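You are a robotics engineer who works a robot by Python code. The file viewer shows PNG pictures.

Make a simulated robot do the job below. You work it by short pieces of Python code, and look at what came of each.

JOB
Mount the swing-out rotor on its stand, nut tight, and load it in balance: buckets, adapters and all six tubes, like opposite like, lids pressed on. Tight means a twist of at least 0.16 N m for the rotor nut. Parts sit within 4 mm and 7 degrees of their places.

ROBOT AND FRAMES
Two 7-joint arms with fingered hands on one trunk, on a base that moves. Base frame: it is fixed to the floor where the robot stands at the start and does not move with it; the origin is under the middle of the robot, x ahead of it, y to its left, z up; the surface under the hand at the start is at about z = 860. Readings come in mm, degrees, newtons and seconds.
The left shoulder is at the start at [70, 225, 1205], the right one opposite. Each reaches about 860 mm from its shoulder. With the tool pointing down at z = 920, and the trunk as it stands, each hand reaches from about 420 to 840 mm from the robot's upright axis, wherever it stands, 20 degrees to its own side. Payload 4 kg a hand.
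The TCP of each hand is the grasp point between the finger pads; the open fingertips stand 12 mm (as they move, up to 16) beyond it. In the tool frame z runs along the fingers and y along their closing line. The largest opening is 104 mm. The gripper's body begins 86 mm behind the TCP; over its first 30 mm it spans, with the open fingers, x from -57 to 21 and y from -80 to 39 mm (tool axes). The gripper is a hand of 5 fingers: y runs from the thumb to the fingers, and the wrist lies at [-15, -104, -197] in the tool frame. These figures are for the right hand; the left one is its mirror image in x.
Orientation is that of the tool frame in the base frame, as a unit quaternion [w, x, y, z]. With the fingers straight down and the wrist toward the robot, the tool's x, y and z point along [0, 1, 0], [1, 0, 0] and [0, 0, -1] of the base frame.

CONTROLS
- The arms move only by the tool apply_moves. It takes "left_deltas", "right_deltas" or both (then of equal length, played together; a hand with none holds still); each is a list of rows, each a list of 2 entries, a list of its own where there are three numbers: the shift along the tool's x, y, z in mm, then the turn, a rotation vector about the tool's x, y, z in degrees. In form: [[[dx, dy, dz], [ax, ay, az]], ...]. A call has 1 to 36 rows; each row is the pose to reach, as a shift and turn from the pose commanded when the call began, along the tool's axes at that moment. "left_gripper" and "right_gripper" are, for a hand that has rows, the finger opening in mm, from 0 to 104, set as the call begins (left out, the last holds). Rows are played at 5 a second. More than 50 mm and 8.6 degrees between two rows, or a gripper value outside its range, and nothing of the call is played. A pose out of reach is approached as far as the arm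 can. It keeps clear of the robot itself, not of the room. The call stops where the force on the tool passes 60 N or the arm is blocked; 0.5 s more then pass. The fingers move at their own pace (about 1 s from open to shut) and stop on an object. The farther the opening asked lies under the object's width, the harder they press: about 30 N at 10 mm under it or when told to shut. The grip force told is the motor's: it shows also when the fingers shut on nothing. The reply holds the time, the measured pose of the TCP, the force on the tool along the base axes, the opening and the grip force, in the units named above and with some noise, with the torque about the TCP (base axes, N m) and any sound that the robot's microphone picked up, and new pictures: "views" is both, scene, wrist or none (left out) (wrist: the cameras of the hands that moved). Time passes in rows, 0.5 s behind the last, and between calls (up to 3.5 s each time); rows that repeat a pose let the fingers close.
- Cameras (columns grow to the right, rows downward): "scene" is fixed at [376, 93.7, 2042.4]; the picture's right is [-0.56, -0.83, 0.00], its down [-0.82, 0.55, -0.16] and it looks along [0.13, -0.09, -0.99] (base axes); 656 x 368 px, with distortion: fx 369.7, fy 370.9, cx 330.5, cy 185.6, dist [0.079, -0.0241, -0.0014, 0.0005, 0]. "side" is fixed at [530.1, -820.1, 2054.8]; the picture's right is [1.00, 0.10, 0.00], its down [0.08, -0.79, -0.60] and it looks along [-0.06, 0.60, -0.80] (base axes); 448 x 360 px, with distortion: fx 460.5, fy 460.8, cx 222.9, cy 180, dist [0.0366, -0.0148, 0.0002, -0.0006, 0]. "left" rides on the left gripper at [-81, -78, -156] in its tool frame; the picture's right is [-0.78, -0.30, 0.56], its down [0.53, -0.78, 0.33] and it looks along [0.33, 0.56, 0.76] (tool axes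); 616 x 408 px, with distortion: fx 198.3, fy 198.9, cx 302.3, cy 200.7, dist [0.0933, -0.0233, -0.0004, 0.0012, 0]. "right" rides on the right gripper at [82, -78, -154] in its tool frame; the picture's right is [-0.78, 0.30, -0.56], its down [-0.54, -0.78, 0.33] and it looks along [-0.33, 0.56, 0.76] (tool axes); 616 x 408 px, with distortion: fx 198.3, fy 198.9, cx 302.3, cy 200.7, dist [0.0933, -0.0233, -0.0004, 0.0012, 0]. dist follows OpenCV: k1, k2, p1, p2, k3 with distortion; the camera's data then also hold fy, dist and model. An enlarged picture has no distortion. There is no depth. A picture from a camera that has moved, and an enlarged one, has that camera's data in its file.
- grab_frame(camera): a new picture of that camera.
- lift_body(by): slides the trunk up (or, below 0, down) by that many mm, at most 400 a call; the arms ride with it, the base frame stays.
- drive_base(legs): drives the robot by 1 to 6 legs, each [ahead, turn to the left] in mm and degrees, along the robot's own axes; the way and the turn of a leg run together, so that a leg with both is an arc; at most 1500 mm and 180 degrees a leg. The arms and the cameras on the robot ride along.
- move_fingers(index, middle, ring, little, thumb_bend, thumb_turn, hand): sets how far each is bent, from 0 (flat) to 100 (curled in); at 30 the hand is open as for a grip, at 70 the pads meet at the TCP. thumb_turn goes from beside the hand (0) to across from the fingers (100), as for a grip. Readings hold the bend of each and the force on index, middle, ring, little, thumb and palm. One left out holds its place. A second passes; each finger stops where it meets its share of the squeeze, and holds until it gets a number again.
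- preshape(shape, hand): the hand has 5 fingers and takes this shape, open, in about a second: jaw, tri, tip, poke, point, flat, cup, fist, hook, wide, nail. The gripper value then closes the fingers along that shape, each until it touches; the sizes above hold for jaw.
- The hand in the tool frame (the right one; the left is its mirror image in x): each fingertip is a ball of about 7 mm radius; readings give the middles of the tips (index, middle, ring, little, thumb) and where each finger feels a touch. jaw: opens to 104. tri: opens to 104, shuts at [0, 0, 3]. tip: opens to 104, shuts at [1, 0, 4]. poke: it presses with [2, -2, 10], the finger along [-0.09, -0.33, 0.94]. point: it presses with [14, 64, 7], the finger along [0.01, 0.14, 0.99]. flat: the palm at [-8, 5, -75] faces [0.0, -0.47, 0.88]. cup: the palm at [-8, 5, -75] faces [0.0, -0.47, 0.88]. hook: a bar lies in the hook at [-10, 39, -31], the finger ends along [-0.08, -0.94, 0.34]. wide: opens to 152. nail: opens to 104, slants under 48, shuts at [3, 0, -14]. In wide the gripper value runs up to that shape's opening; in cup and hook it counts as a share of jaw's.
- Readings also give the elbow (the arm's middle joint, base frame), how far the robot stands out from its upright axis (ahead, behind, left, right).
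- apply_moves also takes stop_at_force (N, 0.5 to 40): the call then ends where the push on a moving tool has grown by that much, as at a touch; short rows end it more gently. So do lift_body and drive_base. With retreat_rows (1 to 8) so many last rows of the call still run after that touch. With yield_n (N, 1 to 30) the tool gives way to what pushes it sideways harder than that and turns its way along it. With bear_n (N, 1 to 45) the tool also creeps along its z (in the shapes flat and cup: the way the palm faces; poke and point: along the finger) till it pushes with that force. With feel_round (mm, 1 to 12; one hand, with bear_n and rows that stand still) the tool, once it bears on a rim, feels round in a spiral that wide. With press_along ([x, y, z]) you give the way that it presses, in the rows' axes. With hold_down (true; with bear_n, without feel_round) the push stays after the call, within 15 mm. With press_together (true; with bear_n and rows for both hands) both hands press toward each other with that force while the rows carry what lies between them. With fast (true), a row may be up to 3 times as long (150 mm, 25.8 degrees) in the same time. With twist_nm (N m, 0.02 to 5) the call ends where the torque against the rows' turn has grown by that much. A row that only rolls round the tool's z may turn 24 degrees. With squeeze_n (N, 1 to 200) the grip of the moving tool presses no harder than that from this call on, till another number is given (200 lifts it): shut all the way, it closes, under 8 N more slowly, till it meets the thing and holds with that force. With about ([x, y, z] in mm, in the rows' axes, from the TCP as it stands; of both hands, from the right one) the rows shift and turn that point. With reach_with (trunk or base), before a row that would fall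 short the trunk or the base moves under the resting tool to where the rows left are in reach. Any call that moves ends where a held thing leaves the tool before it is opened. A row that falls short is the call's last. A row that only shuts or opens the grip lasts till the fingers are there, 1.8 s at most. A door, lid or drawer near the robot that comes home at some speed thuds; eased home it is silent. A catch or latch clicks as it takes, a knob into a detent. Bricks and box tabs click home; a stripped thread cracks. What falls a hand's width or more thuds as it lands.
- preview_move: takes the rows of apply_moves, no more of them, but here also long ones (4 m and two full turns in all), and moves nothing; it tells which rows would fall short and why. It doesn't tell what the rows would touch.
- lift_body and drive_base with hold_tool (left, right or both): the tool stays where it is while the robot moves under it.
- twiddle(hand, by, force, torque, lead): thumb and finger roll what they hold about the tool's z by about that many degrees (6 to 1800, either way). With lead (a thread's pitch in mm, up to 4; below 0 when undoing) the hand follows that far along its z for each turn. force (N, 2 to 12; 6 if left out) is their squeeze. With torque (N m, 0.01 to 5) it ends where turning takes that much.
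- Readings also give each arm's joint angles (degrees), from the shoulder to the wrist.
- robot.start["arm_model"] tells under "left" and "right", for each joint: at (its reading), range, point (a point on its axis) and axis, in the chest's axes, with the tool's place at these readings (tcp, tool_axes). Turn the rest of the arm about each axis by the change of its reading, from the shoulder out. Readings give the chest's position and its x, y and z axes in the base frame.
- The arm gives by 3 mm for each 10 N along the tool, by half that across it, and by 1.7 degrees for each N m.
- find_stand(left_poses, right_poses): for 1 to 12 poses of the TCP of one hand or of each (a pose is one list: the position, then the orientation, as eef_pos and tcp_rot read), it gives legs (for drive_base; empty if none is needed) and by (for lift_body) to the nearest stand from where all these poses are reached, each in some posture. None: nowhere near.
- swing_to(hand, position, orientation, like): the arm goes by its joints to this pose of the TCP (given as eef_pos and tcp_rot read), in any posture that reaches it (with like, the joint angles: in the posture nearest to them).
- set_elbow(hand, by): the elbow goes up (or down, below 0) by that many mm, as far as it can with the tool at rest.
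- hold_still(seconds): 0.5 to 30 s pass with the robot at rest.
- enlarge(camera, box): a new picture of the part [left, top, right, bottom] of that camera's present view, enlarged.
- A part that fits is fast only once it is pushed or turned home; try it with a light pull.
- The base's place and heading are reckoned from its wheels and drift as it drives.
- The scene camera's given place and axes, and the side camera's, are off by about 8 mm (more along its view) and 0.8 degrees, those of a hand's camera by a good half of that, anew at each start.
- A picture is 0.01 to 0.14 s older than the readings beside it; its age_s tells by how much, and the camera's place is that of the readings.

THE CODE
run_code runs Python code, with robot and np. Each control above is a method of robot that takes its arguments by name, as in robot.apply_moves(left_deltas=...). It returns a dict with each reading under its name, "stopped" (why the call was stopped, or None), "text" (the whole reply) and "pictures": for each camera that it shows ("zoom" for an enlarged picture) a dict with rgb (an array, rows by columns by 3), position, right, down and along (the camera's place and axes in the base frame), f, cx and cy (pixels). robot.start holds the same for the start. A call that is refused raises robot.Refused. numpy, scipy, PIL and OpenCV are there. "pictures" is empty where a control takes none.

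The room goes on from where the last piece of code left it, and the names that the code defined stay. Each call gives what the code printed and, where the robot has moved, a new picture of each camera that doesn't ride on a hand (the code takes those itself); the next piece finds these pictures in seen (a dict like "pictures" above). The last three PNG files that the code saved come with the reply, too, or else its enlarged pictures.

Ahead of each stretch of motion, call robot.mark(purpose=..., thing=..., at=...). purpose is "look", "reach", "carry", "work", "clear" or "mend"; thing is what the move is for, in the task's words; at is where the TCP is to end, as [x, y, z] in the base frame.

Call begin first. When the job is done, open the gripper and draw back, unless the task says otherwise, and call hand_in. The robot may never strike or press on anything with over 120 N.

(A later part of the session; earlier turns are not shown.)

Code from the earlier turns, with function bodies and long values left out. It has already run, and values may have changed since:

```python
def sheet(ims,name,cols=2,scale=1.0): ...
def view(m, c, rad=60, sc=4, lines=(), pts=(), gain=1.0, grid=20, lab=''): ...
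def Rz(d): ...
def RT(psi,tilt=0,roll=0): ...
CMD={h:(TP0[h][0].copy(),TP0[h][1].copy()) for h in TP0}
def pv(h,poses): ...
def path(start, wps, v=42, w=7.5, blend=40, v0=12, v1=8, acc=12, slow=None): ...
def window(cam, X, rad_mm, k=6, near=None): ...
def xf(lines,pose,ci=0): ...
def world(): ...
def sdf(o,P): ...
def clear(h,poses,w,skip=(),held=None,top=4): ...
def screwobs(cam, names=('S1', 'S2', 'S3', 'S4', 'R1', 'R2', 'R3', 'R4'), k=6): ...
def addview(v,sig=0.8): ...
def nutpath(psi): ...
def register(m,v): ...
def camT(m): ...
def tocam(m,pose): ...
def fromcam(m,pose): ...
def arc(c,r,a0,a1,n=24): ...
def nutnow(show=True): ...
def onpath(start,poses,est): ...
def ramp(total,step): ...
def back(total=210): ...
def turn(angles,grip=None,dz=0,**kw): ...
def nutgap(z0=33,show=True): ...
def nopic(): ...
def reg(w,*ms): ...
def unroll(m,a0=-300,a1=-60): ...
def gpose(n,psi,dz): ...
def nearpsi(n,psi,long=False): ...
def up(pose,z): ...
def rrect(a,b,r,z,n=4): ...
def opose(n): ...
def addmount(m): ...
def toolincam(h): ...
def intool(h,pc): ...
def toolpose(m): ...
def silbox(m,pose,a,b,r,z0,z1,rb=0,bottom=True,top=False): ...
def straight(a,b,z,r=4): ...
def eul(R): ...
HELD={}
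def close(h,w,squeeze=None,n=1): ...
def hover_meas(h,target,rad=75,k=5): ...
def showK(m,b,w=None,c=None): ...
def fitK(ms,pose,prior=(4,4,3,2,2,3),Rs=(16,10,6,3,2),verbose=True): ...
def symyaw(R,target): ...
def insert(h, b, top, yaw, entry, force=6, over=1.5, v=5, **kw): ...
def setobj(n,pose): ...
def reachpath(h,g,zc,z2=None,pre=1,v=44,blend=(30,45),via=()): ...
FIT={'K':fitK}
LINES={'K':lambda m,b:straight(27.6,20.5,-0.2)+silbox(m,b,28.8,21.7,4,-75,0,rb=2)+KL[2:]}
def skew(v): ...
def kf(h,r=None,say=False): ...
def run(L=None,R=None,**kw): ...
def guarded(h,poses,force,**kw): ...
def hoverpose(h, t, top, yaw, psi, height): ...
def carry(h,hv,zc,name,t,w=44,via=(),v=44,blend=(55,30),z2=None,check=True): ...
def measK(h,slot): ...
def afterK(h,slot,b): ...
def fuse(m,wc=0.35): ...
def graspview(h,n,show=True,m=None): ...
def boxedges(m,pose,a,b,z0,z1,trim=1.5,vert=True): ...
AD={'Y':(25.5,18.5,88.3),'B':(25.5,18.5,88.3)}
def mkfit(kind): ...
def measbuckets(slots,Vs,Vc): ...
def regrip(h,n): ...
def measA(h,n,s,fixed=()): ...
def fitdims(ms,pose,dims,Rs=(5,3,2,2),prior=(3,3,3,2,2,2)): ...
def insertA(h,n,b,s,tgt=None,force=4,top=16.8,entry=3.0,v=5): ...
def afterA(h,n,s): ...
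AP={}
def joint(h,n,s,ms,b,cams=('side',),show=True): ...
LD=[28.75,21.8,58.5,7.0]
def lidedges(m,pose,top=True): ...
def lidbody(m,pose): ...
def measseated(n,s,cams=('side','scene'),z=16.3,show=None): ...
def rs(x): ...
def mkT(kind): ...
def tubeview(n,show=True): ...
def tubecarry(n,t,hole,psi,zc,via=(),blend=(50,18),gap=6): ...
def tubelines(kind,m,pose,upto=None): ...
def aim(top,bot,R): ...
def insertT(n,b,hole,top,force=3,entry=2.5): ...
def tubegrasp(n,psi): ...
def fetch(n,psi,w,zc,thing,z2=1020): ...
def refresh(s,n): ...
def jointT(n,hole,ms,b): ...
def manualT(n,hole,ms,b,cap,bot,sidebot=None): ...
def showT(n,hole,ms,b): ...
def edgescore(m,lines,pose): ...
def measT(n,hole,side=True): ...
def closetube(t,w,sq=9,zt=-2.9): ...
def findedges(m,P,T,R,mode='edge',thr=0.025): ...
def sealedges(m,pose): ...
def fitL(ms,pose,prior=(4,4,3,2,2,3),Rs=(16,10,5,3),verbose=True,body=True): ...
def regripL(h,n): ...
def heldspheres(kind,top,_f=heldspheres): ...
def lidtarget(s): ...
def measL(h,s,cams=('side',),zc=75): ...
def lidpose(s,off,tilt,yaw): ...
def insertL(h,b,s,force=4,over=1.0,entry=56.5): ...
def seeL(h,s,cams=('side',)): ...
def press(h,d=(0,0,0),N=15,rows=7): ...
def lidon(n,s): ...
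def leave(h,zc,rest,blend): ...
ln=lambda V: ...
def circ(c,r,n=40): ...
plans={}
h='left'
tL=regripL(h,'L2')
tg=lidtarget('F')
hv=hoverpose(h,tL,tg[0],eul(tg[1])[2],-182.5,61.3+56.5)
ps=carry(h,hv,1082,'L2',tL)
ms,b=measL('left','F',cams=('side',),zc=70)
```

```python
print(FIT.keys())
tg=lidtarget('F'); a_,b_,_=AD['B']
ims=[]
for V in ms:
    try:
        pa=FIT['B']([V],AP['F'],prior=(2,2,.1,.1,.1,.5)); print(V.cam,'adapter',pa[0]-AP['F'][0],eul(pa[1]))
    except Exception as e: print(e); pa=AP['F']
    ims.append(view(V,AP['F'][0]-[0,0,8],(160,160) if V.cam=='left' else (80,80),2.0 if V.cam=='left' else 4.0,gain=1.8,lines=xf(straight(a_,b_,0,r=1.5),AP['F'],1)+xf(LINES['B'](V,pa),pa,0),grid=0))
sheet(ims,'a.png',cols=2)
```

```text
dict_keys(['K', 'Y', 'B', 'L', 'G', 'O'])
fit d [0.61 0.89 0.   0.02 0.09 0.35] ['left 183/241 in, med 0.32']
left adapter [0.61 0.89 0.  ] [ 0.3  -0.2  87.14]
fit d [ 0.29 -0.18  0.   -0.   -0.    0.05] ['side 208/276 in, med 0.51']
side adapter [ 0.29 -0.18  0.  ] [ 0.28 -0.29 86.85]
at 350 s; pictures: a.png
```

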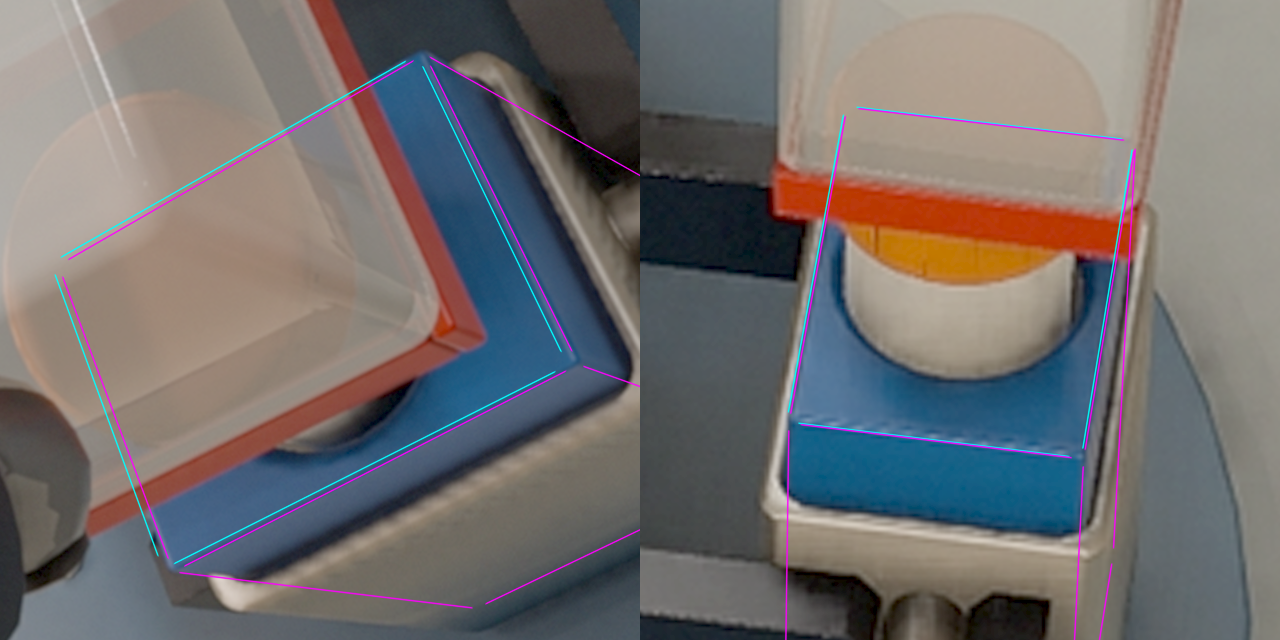

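```python
bb=lidpose('F',np.array([1.1,1.2,57.0]),(0.3,-0.3),86.25); HELD['left']=tocam(ms[0],bb)
robot.mark(purpose='carry',thing='lid',at=[490.0,30.0,997.5])
r=insertL('left',bb,'F',over=1.0,entry=52.5)
ms=seeL('left','F')
```

```text
rows 15 first shift [-0.86 -0.99 -4.49]
t 353.7 stopped: None chest [1.0, -0.8, 1227.5] ['left_touch: [[-8.2, 18.8, 4.5], [9.1, 18.6, 4.7], -, -, [0.3, -25.1, 3.1]]', "left joints allow a turn about the tool's z of: [60.0, -110.0]"]
  left [489.8  29.5 995.6] dp [ 0.47 -0.43 -1.18] psi 177.2 dR [-0.03 -0.12 -0.13] F [-0.1, -0.5, 2.1] M [0.0, 0.0, 0.01] w 32.1 g 22.6 ff [12.2, 10.1, 0.0, 0.0, 22.3, 0.1] q [91.3, 7.9, -98.9, 63.1, 124.9, -105.4, -125.8] elb [400.2, 250.6, 1226.2]
bottom over rim by command -1.0
bottom by grip [-0.98 -0.29 -0.66]
at 354 s; pictures: scene, side, a.png
```

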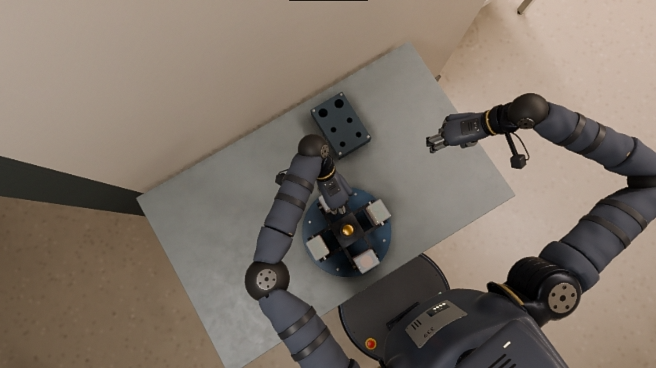

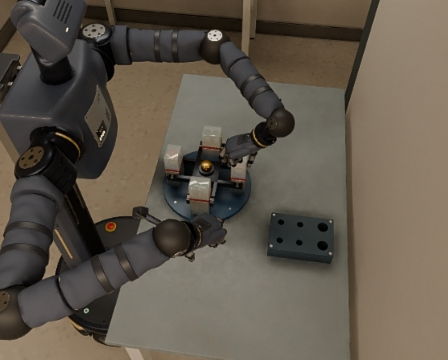

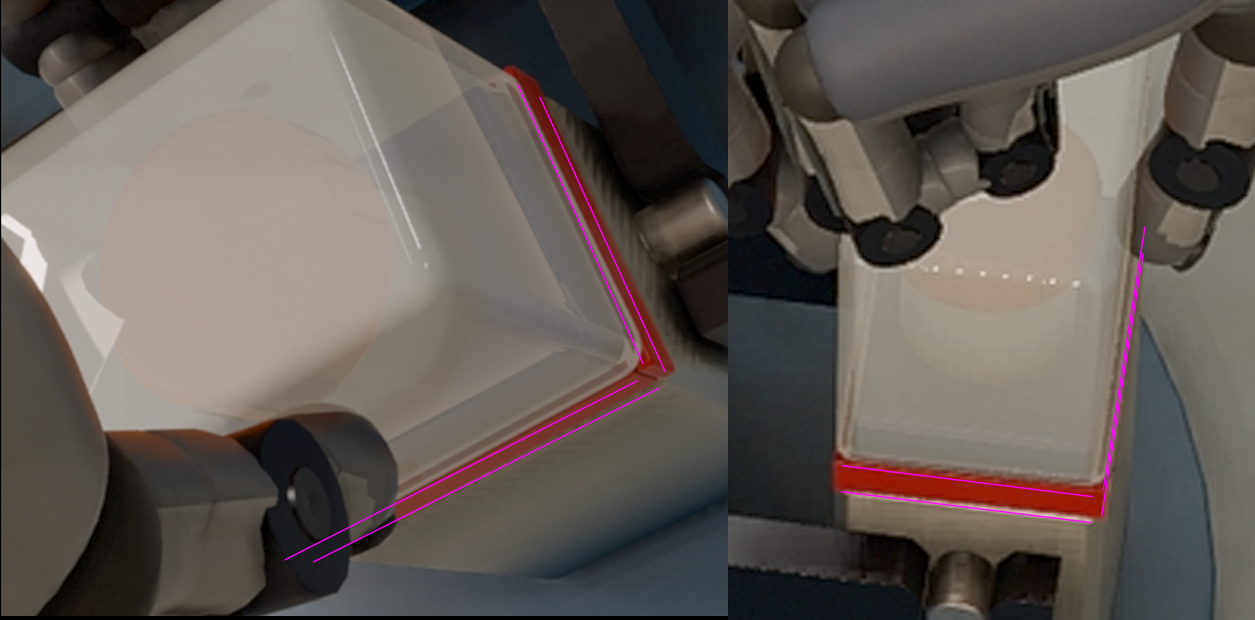

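```python
robot.mark(purpose='work',thing='lid',at=[490.0,30.0,994.5])
r=press('left',(0.6,0,0),15,rows=6)
ms=seeL('left','F')
```

```text
t 355.0 stopped: None chest [-1.1, -0.8, 1225.7] ['left_mean force: [-0.12, 0.18, 12.86]', 'left_touch: [[-7.4, 19.2, 3.7], [8.8, 19.8, 4.3], -, -, [0.2, -25.5, 2.7]]', 'right_mean force: [0.33, 0.23, -0.02]', "left joints allow a turn about the tool's z of: [60.0, -110.0]", 'heard: snap']
  left [488.1  29.5 995.8] dp [-1.83 -0.43 -0.98] psi 177.4 dR [ 0.05 -0.37  0.03] F [0.5, 0.8, 13.9] M [-0.01, -0.03, 0.03] w 32.5 g 21.6 ff [12.4, 10.5, 0.0, 0.0, 23.2, 0.1] q [91.0, 8.0, -98.7, 63.0, 124.5, -105.3, -125.9] elb [401.9, 249.1, 1228.8]
['heard: snap']
bottom by grip [-1.52 -0.16 -2.56]
at 355 s; pictures: scene, side, a.png
```

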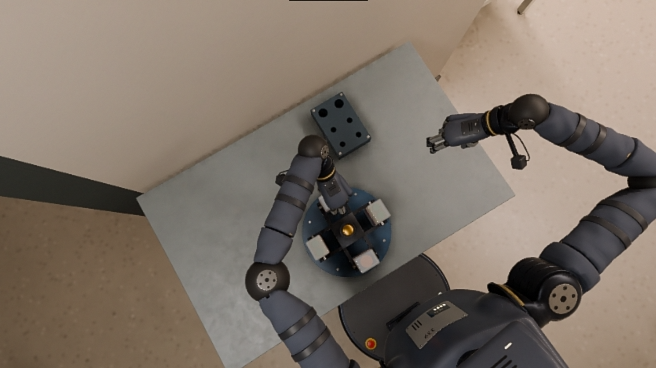

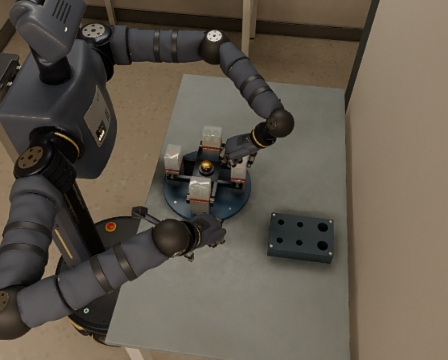

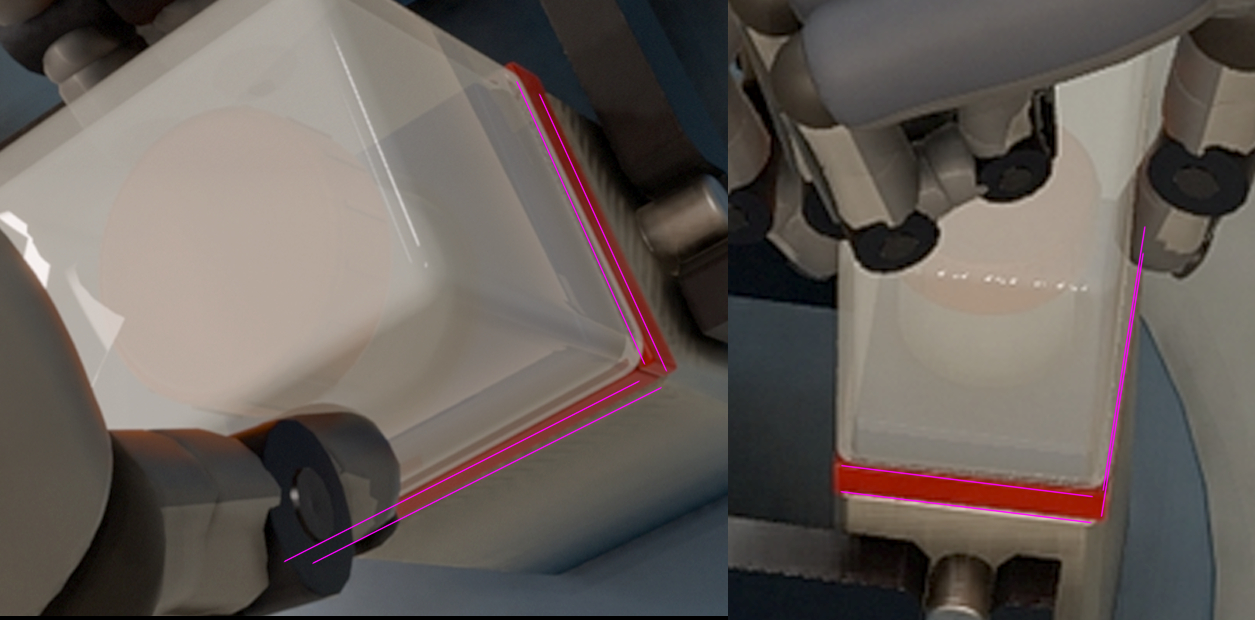

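```python
lidon('L2','F'); h='left'
pL,RL=CMD[h]; CMD[h]=(pL-[0,0,5.5],RL); st=(pL+[0,0,1.0],RL)
park=(np.array([480.,320,1095]),RT(-135))
ps=[st,st]+path(st,[up(st,1070),park],v=44,w=8,v0=9,v1=4,acc=11,blend=[22])
c=clear(h,ps[2:],64); p_=pv(h,ps); print(len(ps),c,p_[:200])
assert p_.startswith('every row') and c[0][1][0]>5
robot.mark(purpose='clear',thing='lid',at=[float(x) for x in park[0]])
r=run(L=ps,left_gripper=66)
cen=np.array([392,36,960.])
ims=[]
for cam in('side','scene'):
    V=window(cam,cen,170); ims.append(view(V,cen,(290,290) if cam=='side' else (290,290),1.3,gain=1.3,grid=0))
sheet(ims,'a.png',cols=2)
```

```text
14 [('L2', (7.0, 12)), ('O2', (13.5, 12)), ('B2', (37.3, 12)), ('nut', (47.1, 2))] every row is in reach; left fingertips at the last pose, as now bent (base frame): [[457.0, 309.0, 1090.0], [469.0, 297.0, 1090.0], [500.0, 305.0, 1160.0], [510.0, 298.0, 1165.0], [500.0, 340.0, 1091.
t 358.2 stopped: None chest [0.1, -0.2, 1231.2] ["left joints allow a turn about the tool's z of: [70.0, -270.0]"]
  left [ 479.4  320.7 1094.2] dp [-0.6  0.7 -0.8] psi -134.9 dR [-0.02  0.26  0.08] F [-0.2, 0.5, -0.4] M [-0.01, -0.02, 0.02] w 68.6 g 0.0 ff [0.1, 0.0, 0.1, 0.0, 0.0, 0.0] q [100.1, 55.2, -95.1, 77.9, 130.6, -106.9, -105.3] elb [272.4, 487.4, 1266.8]
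at 358 s; pictures: scene, side, a.png
```

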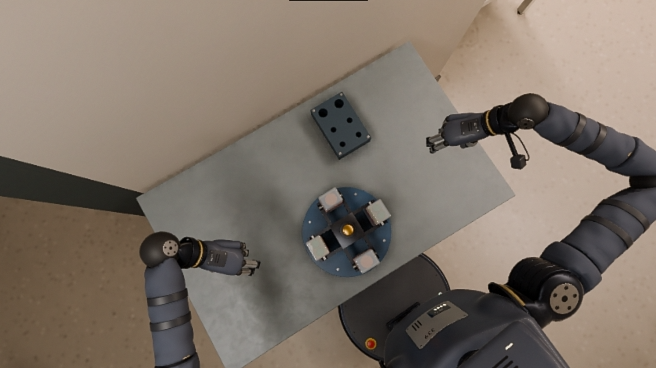

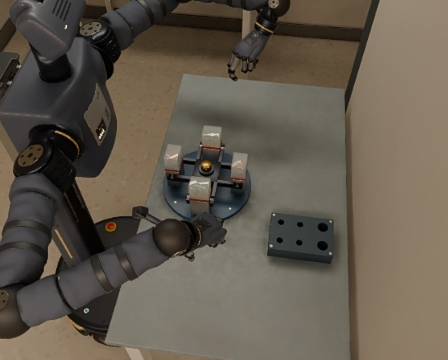

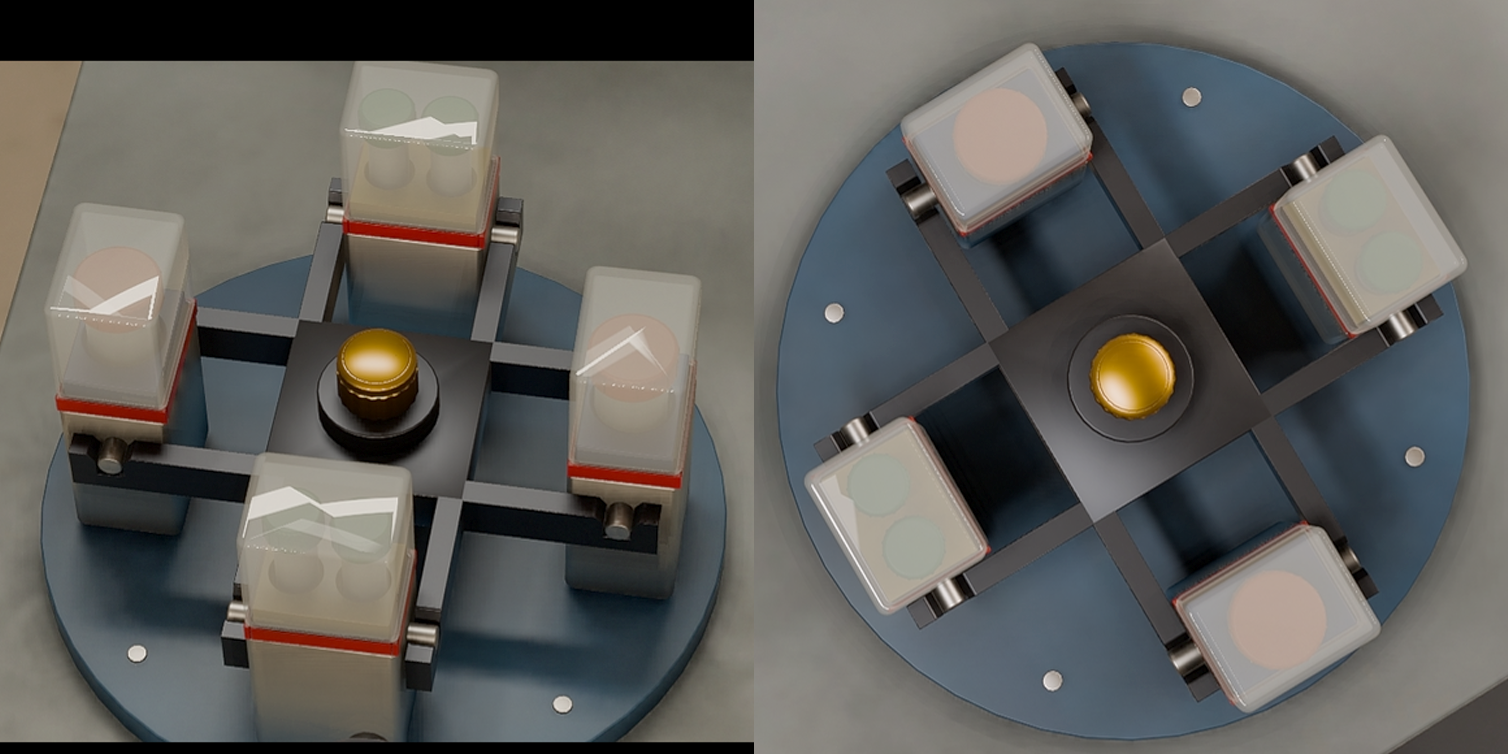

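```python
for s in 'FNLR':
    tq=lidtarget(s); p0=(tq[0]+[0,0,LD[2]],tq[1])
    Vs=[window(c,tq[0]+[0,0,30],70) for c in('side','scene')]
    p=fitL(Vs,p0,prior=(3,3,3,3,3,3),Rs=(6,4,3),verbose=False)
    print(s,'rim offset',p[0]+p[1]@[0,0,-LD[2]]-tq[0],'tilt/yaw',eul(p[1])-eul(p0[1]))
nopic()
```

```text
F rim offset [-0.23  0.26  0.39] tilt/yaw [-2.11  0.38  1.02]
N rim offset [-0.06  0.9   0.86] tilt/yaw [ 0.54 -0.25 -0.38]
L rim offset [ 0.38 -2.55  2.92] tilt/yaw [-4.58 -0.02  0.58]
R rim offset [-0.1   0.99  0.55] tilt/yaw [ 0.4  -0.35  0.59]
at 358 s; pictures: a.png
```

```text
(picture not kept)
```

```python
ims=[]
for s in 'LR':
    tq=lidtarget(s); p0=(tq[0]+[0,0,LD[2]+0.6],tq[1])
    for c in('side','scene'):
        V=window(c,tq[0]+[0,0,30],75); ims.append(view(V,tq[0]+[0,0,30],(100,100),2.4,gain=1.4,lines=xf(lidedges(V,p0),p0)+xf(lidbody(V,p0),p0,1),grid=0))
    c='left' if s=='L' else 'right'
    try:
        V=window(c,tq[0]+[0,0,15],75,k=6); ims.append(view(V,tq[0]+[0,0,15],(160,160),1.5,gain=1.6,grid=0))
    except Exception as e: print(e); ims.append(ims[-1]*0)
sheet(ims,'a.png',cols=3)
```

```text
at 358 s; pictures: a.png
```

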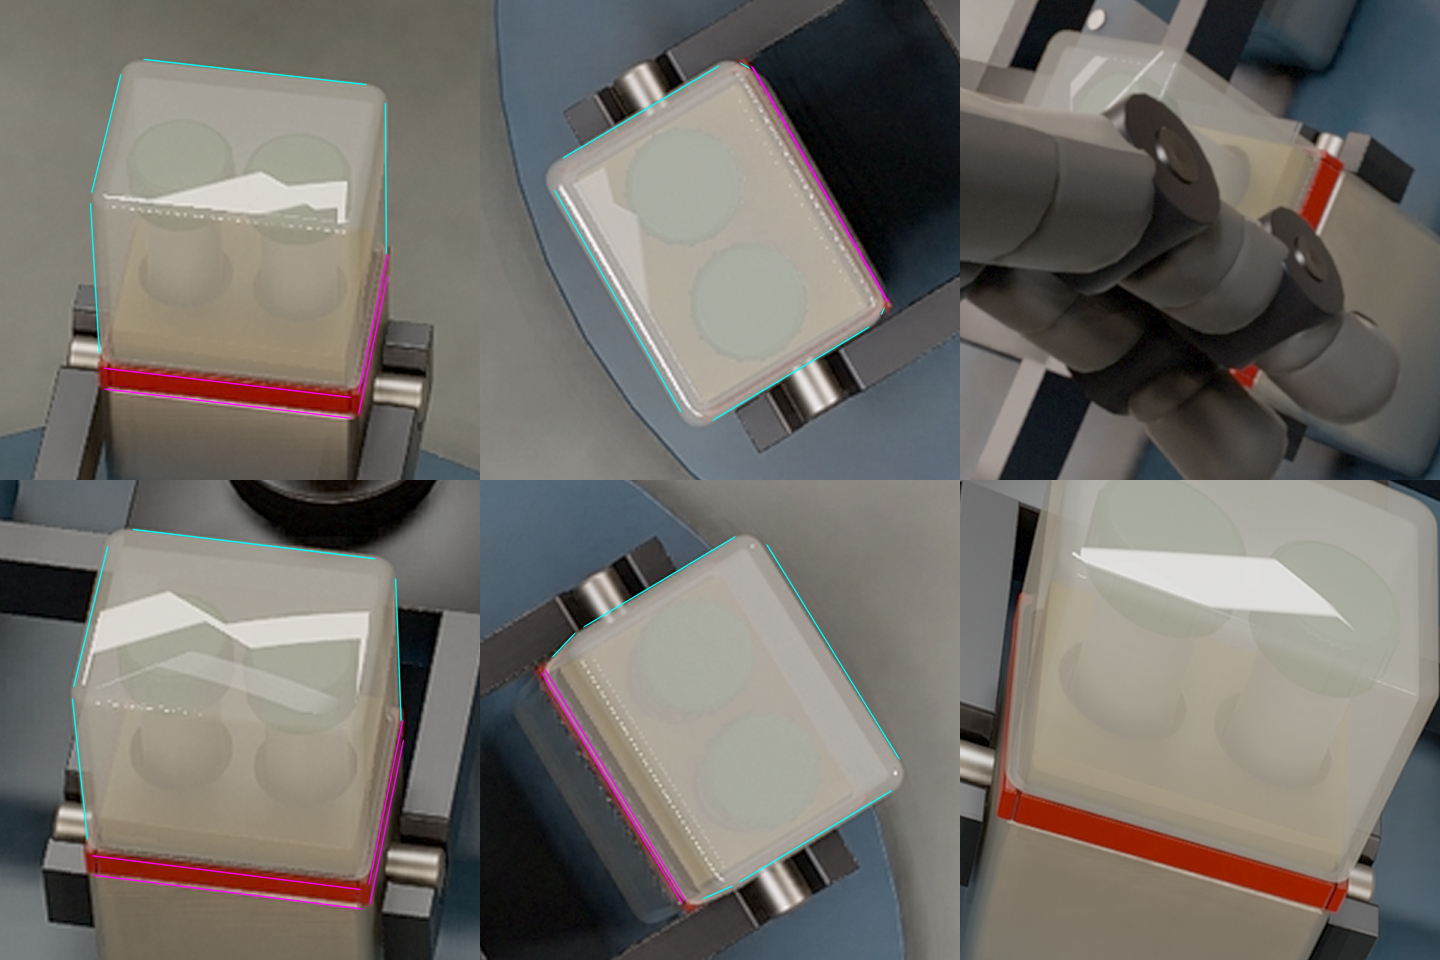

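Request:
hand_in()

```text
Handed in.
```

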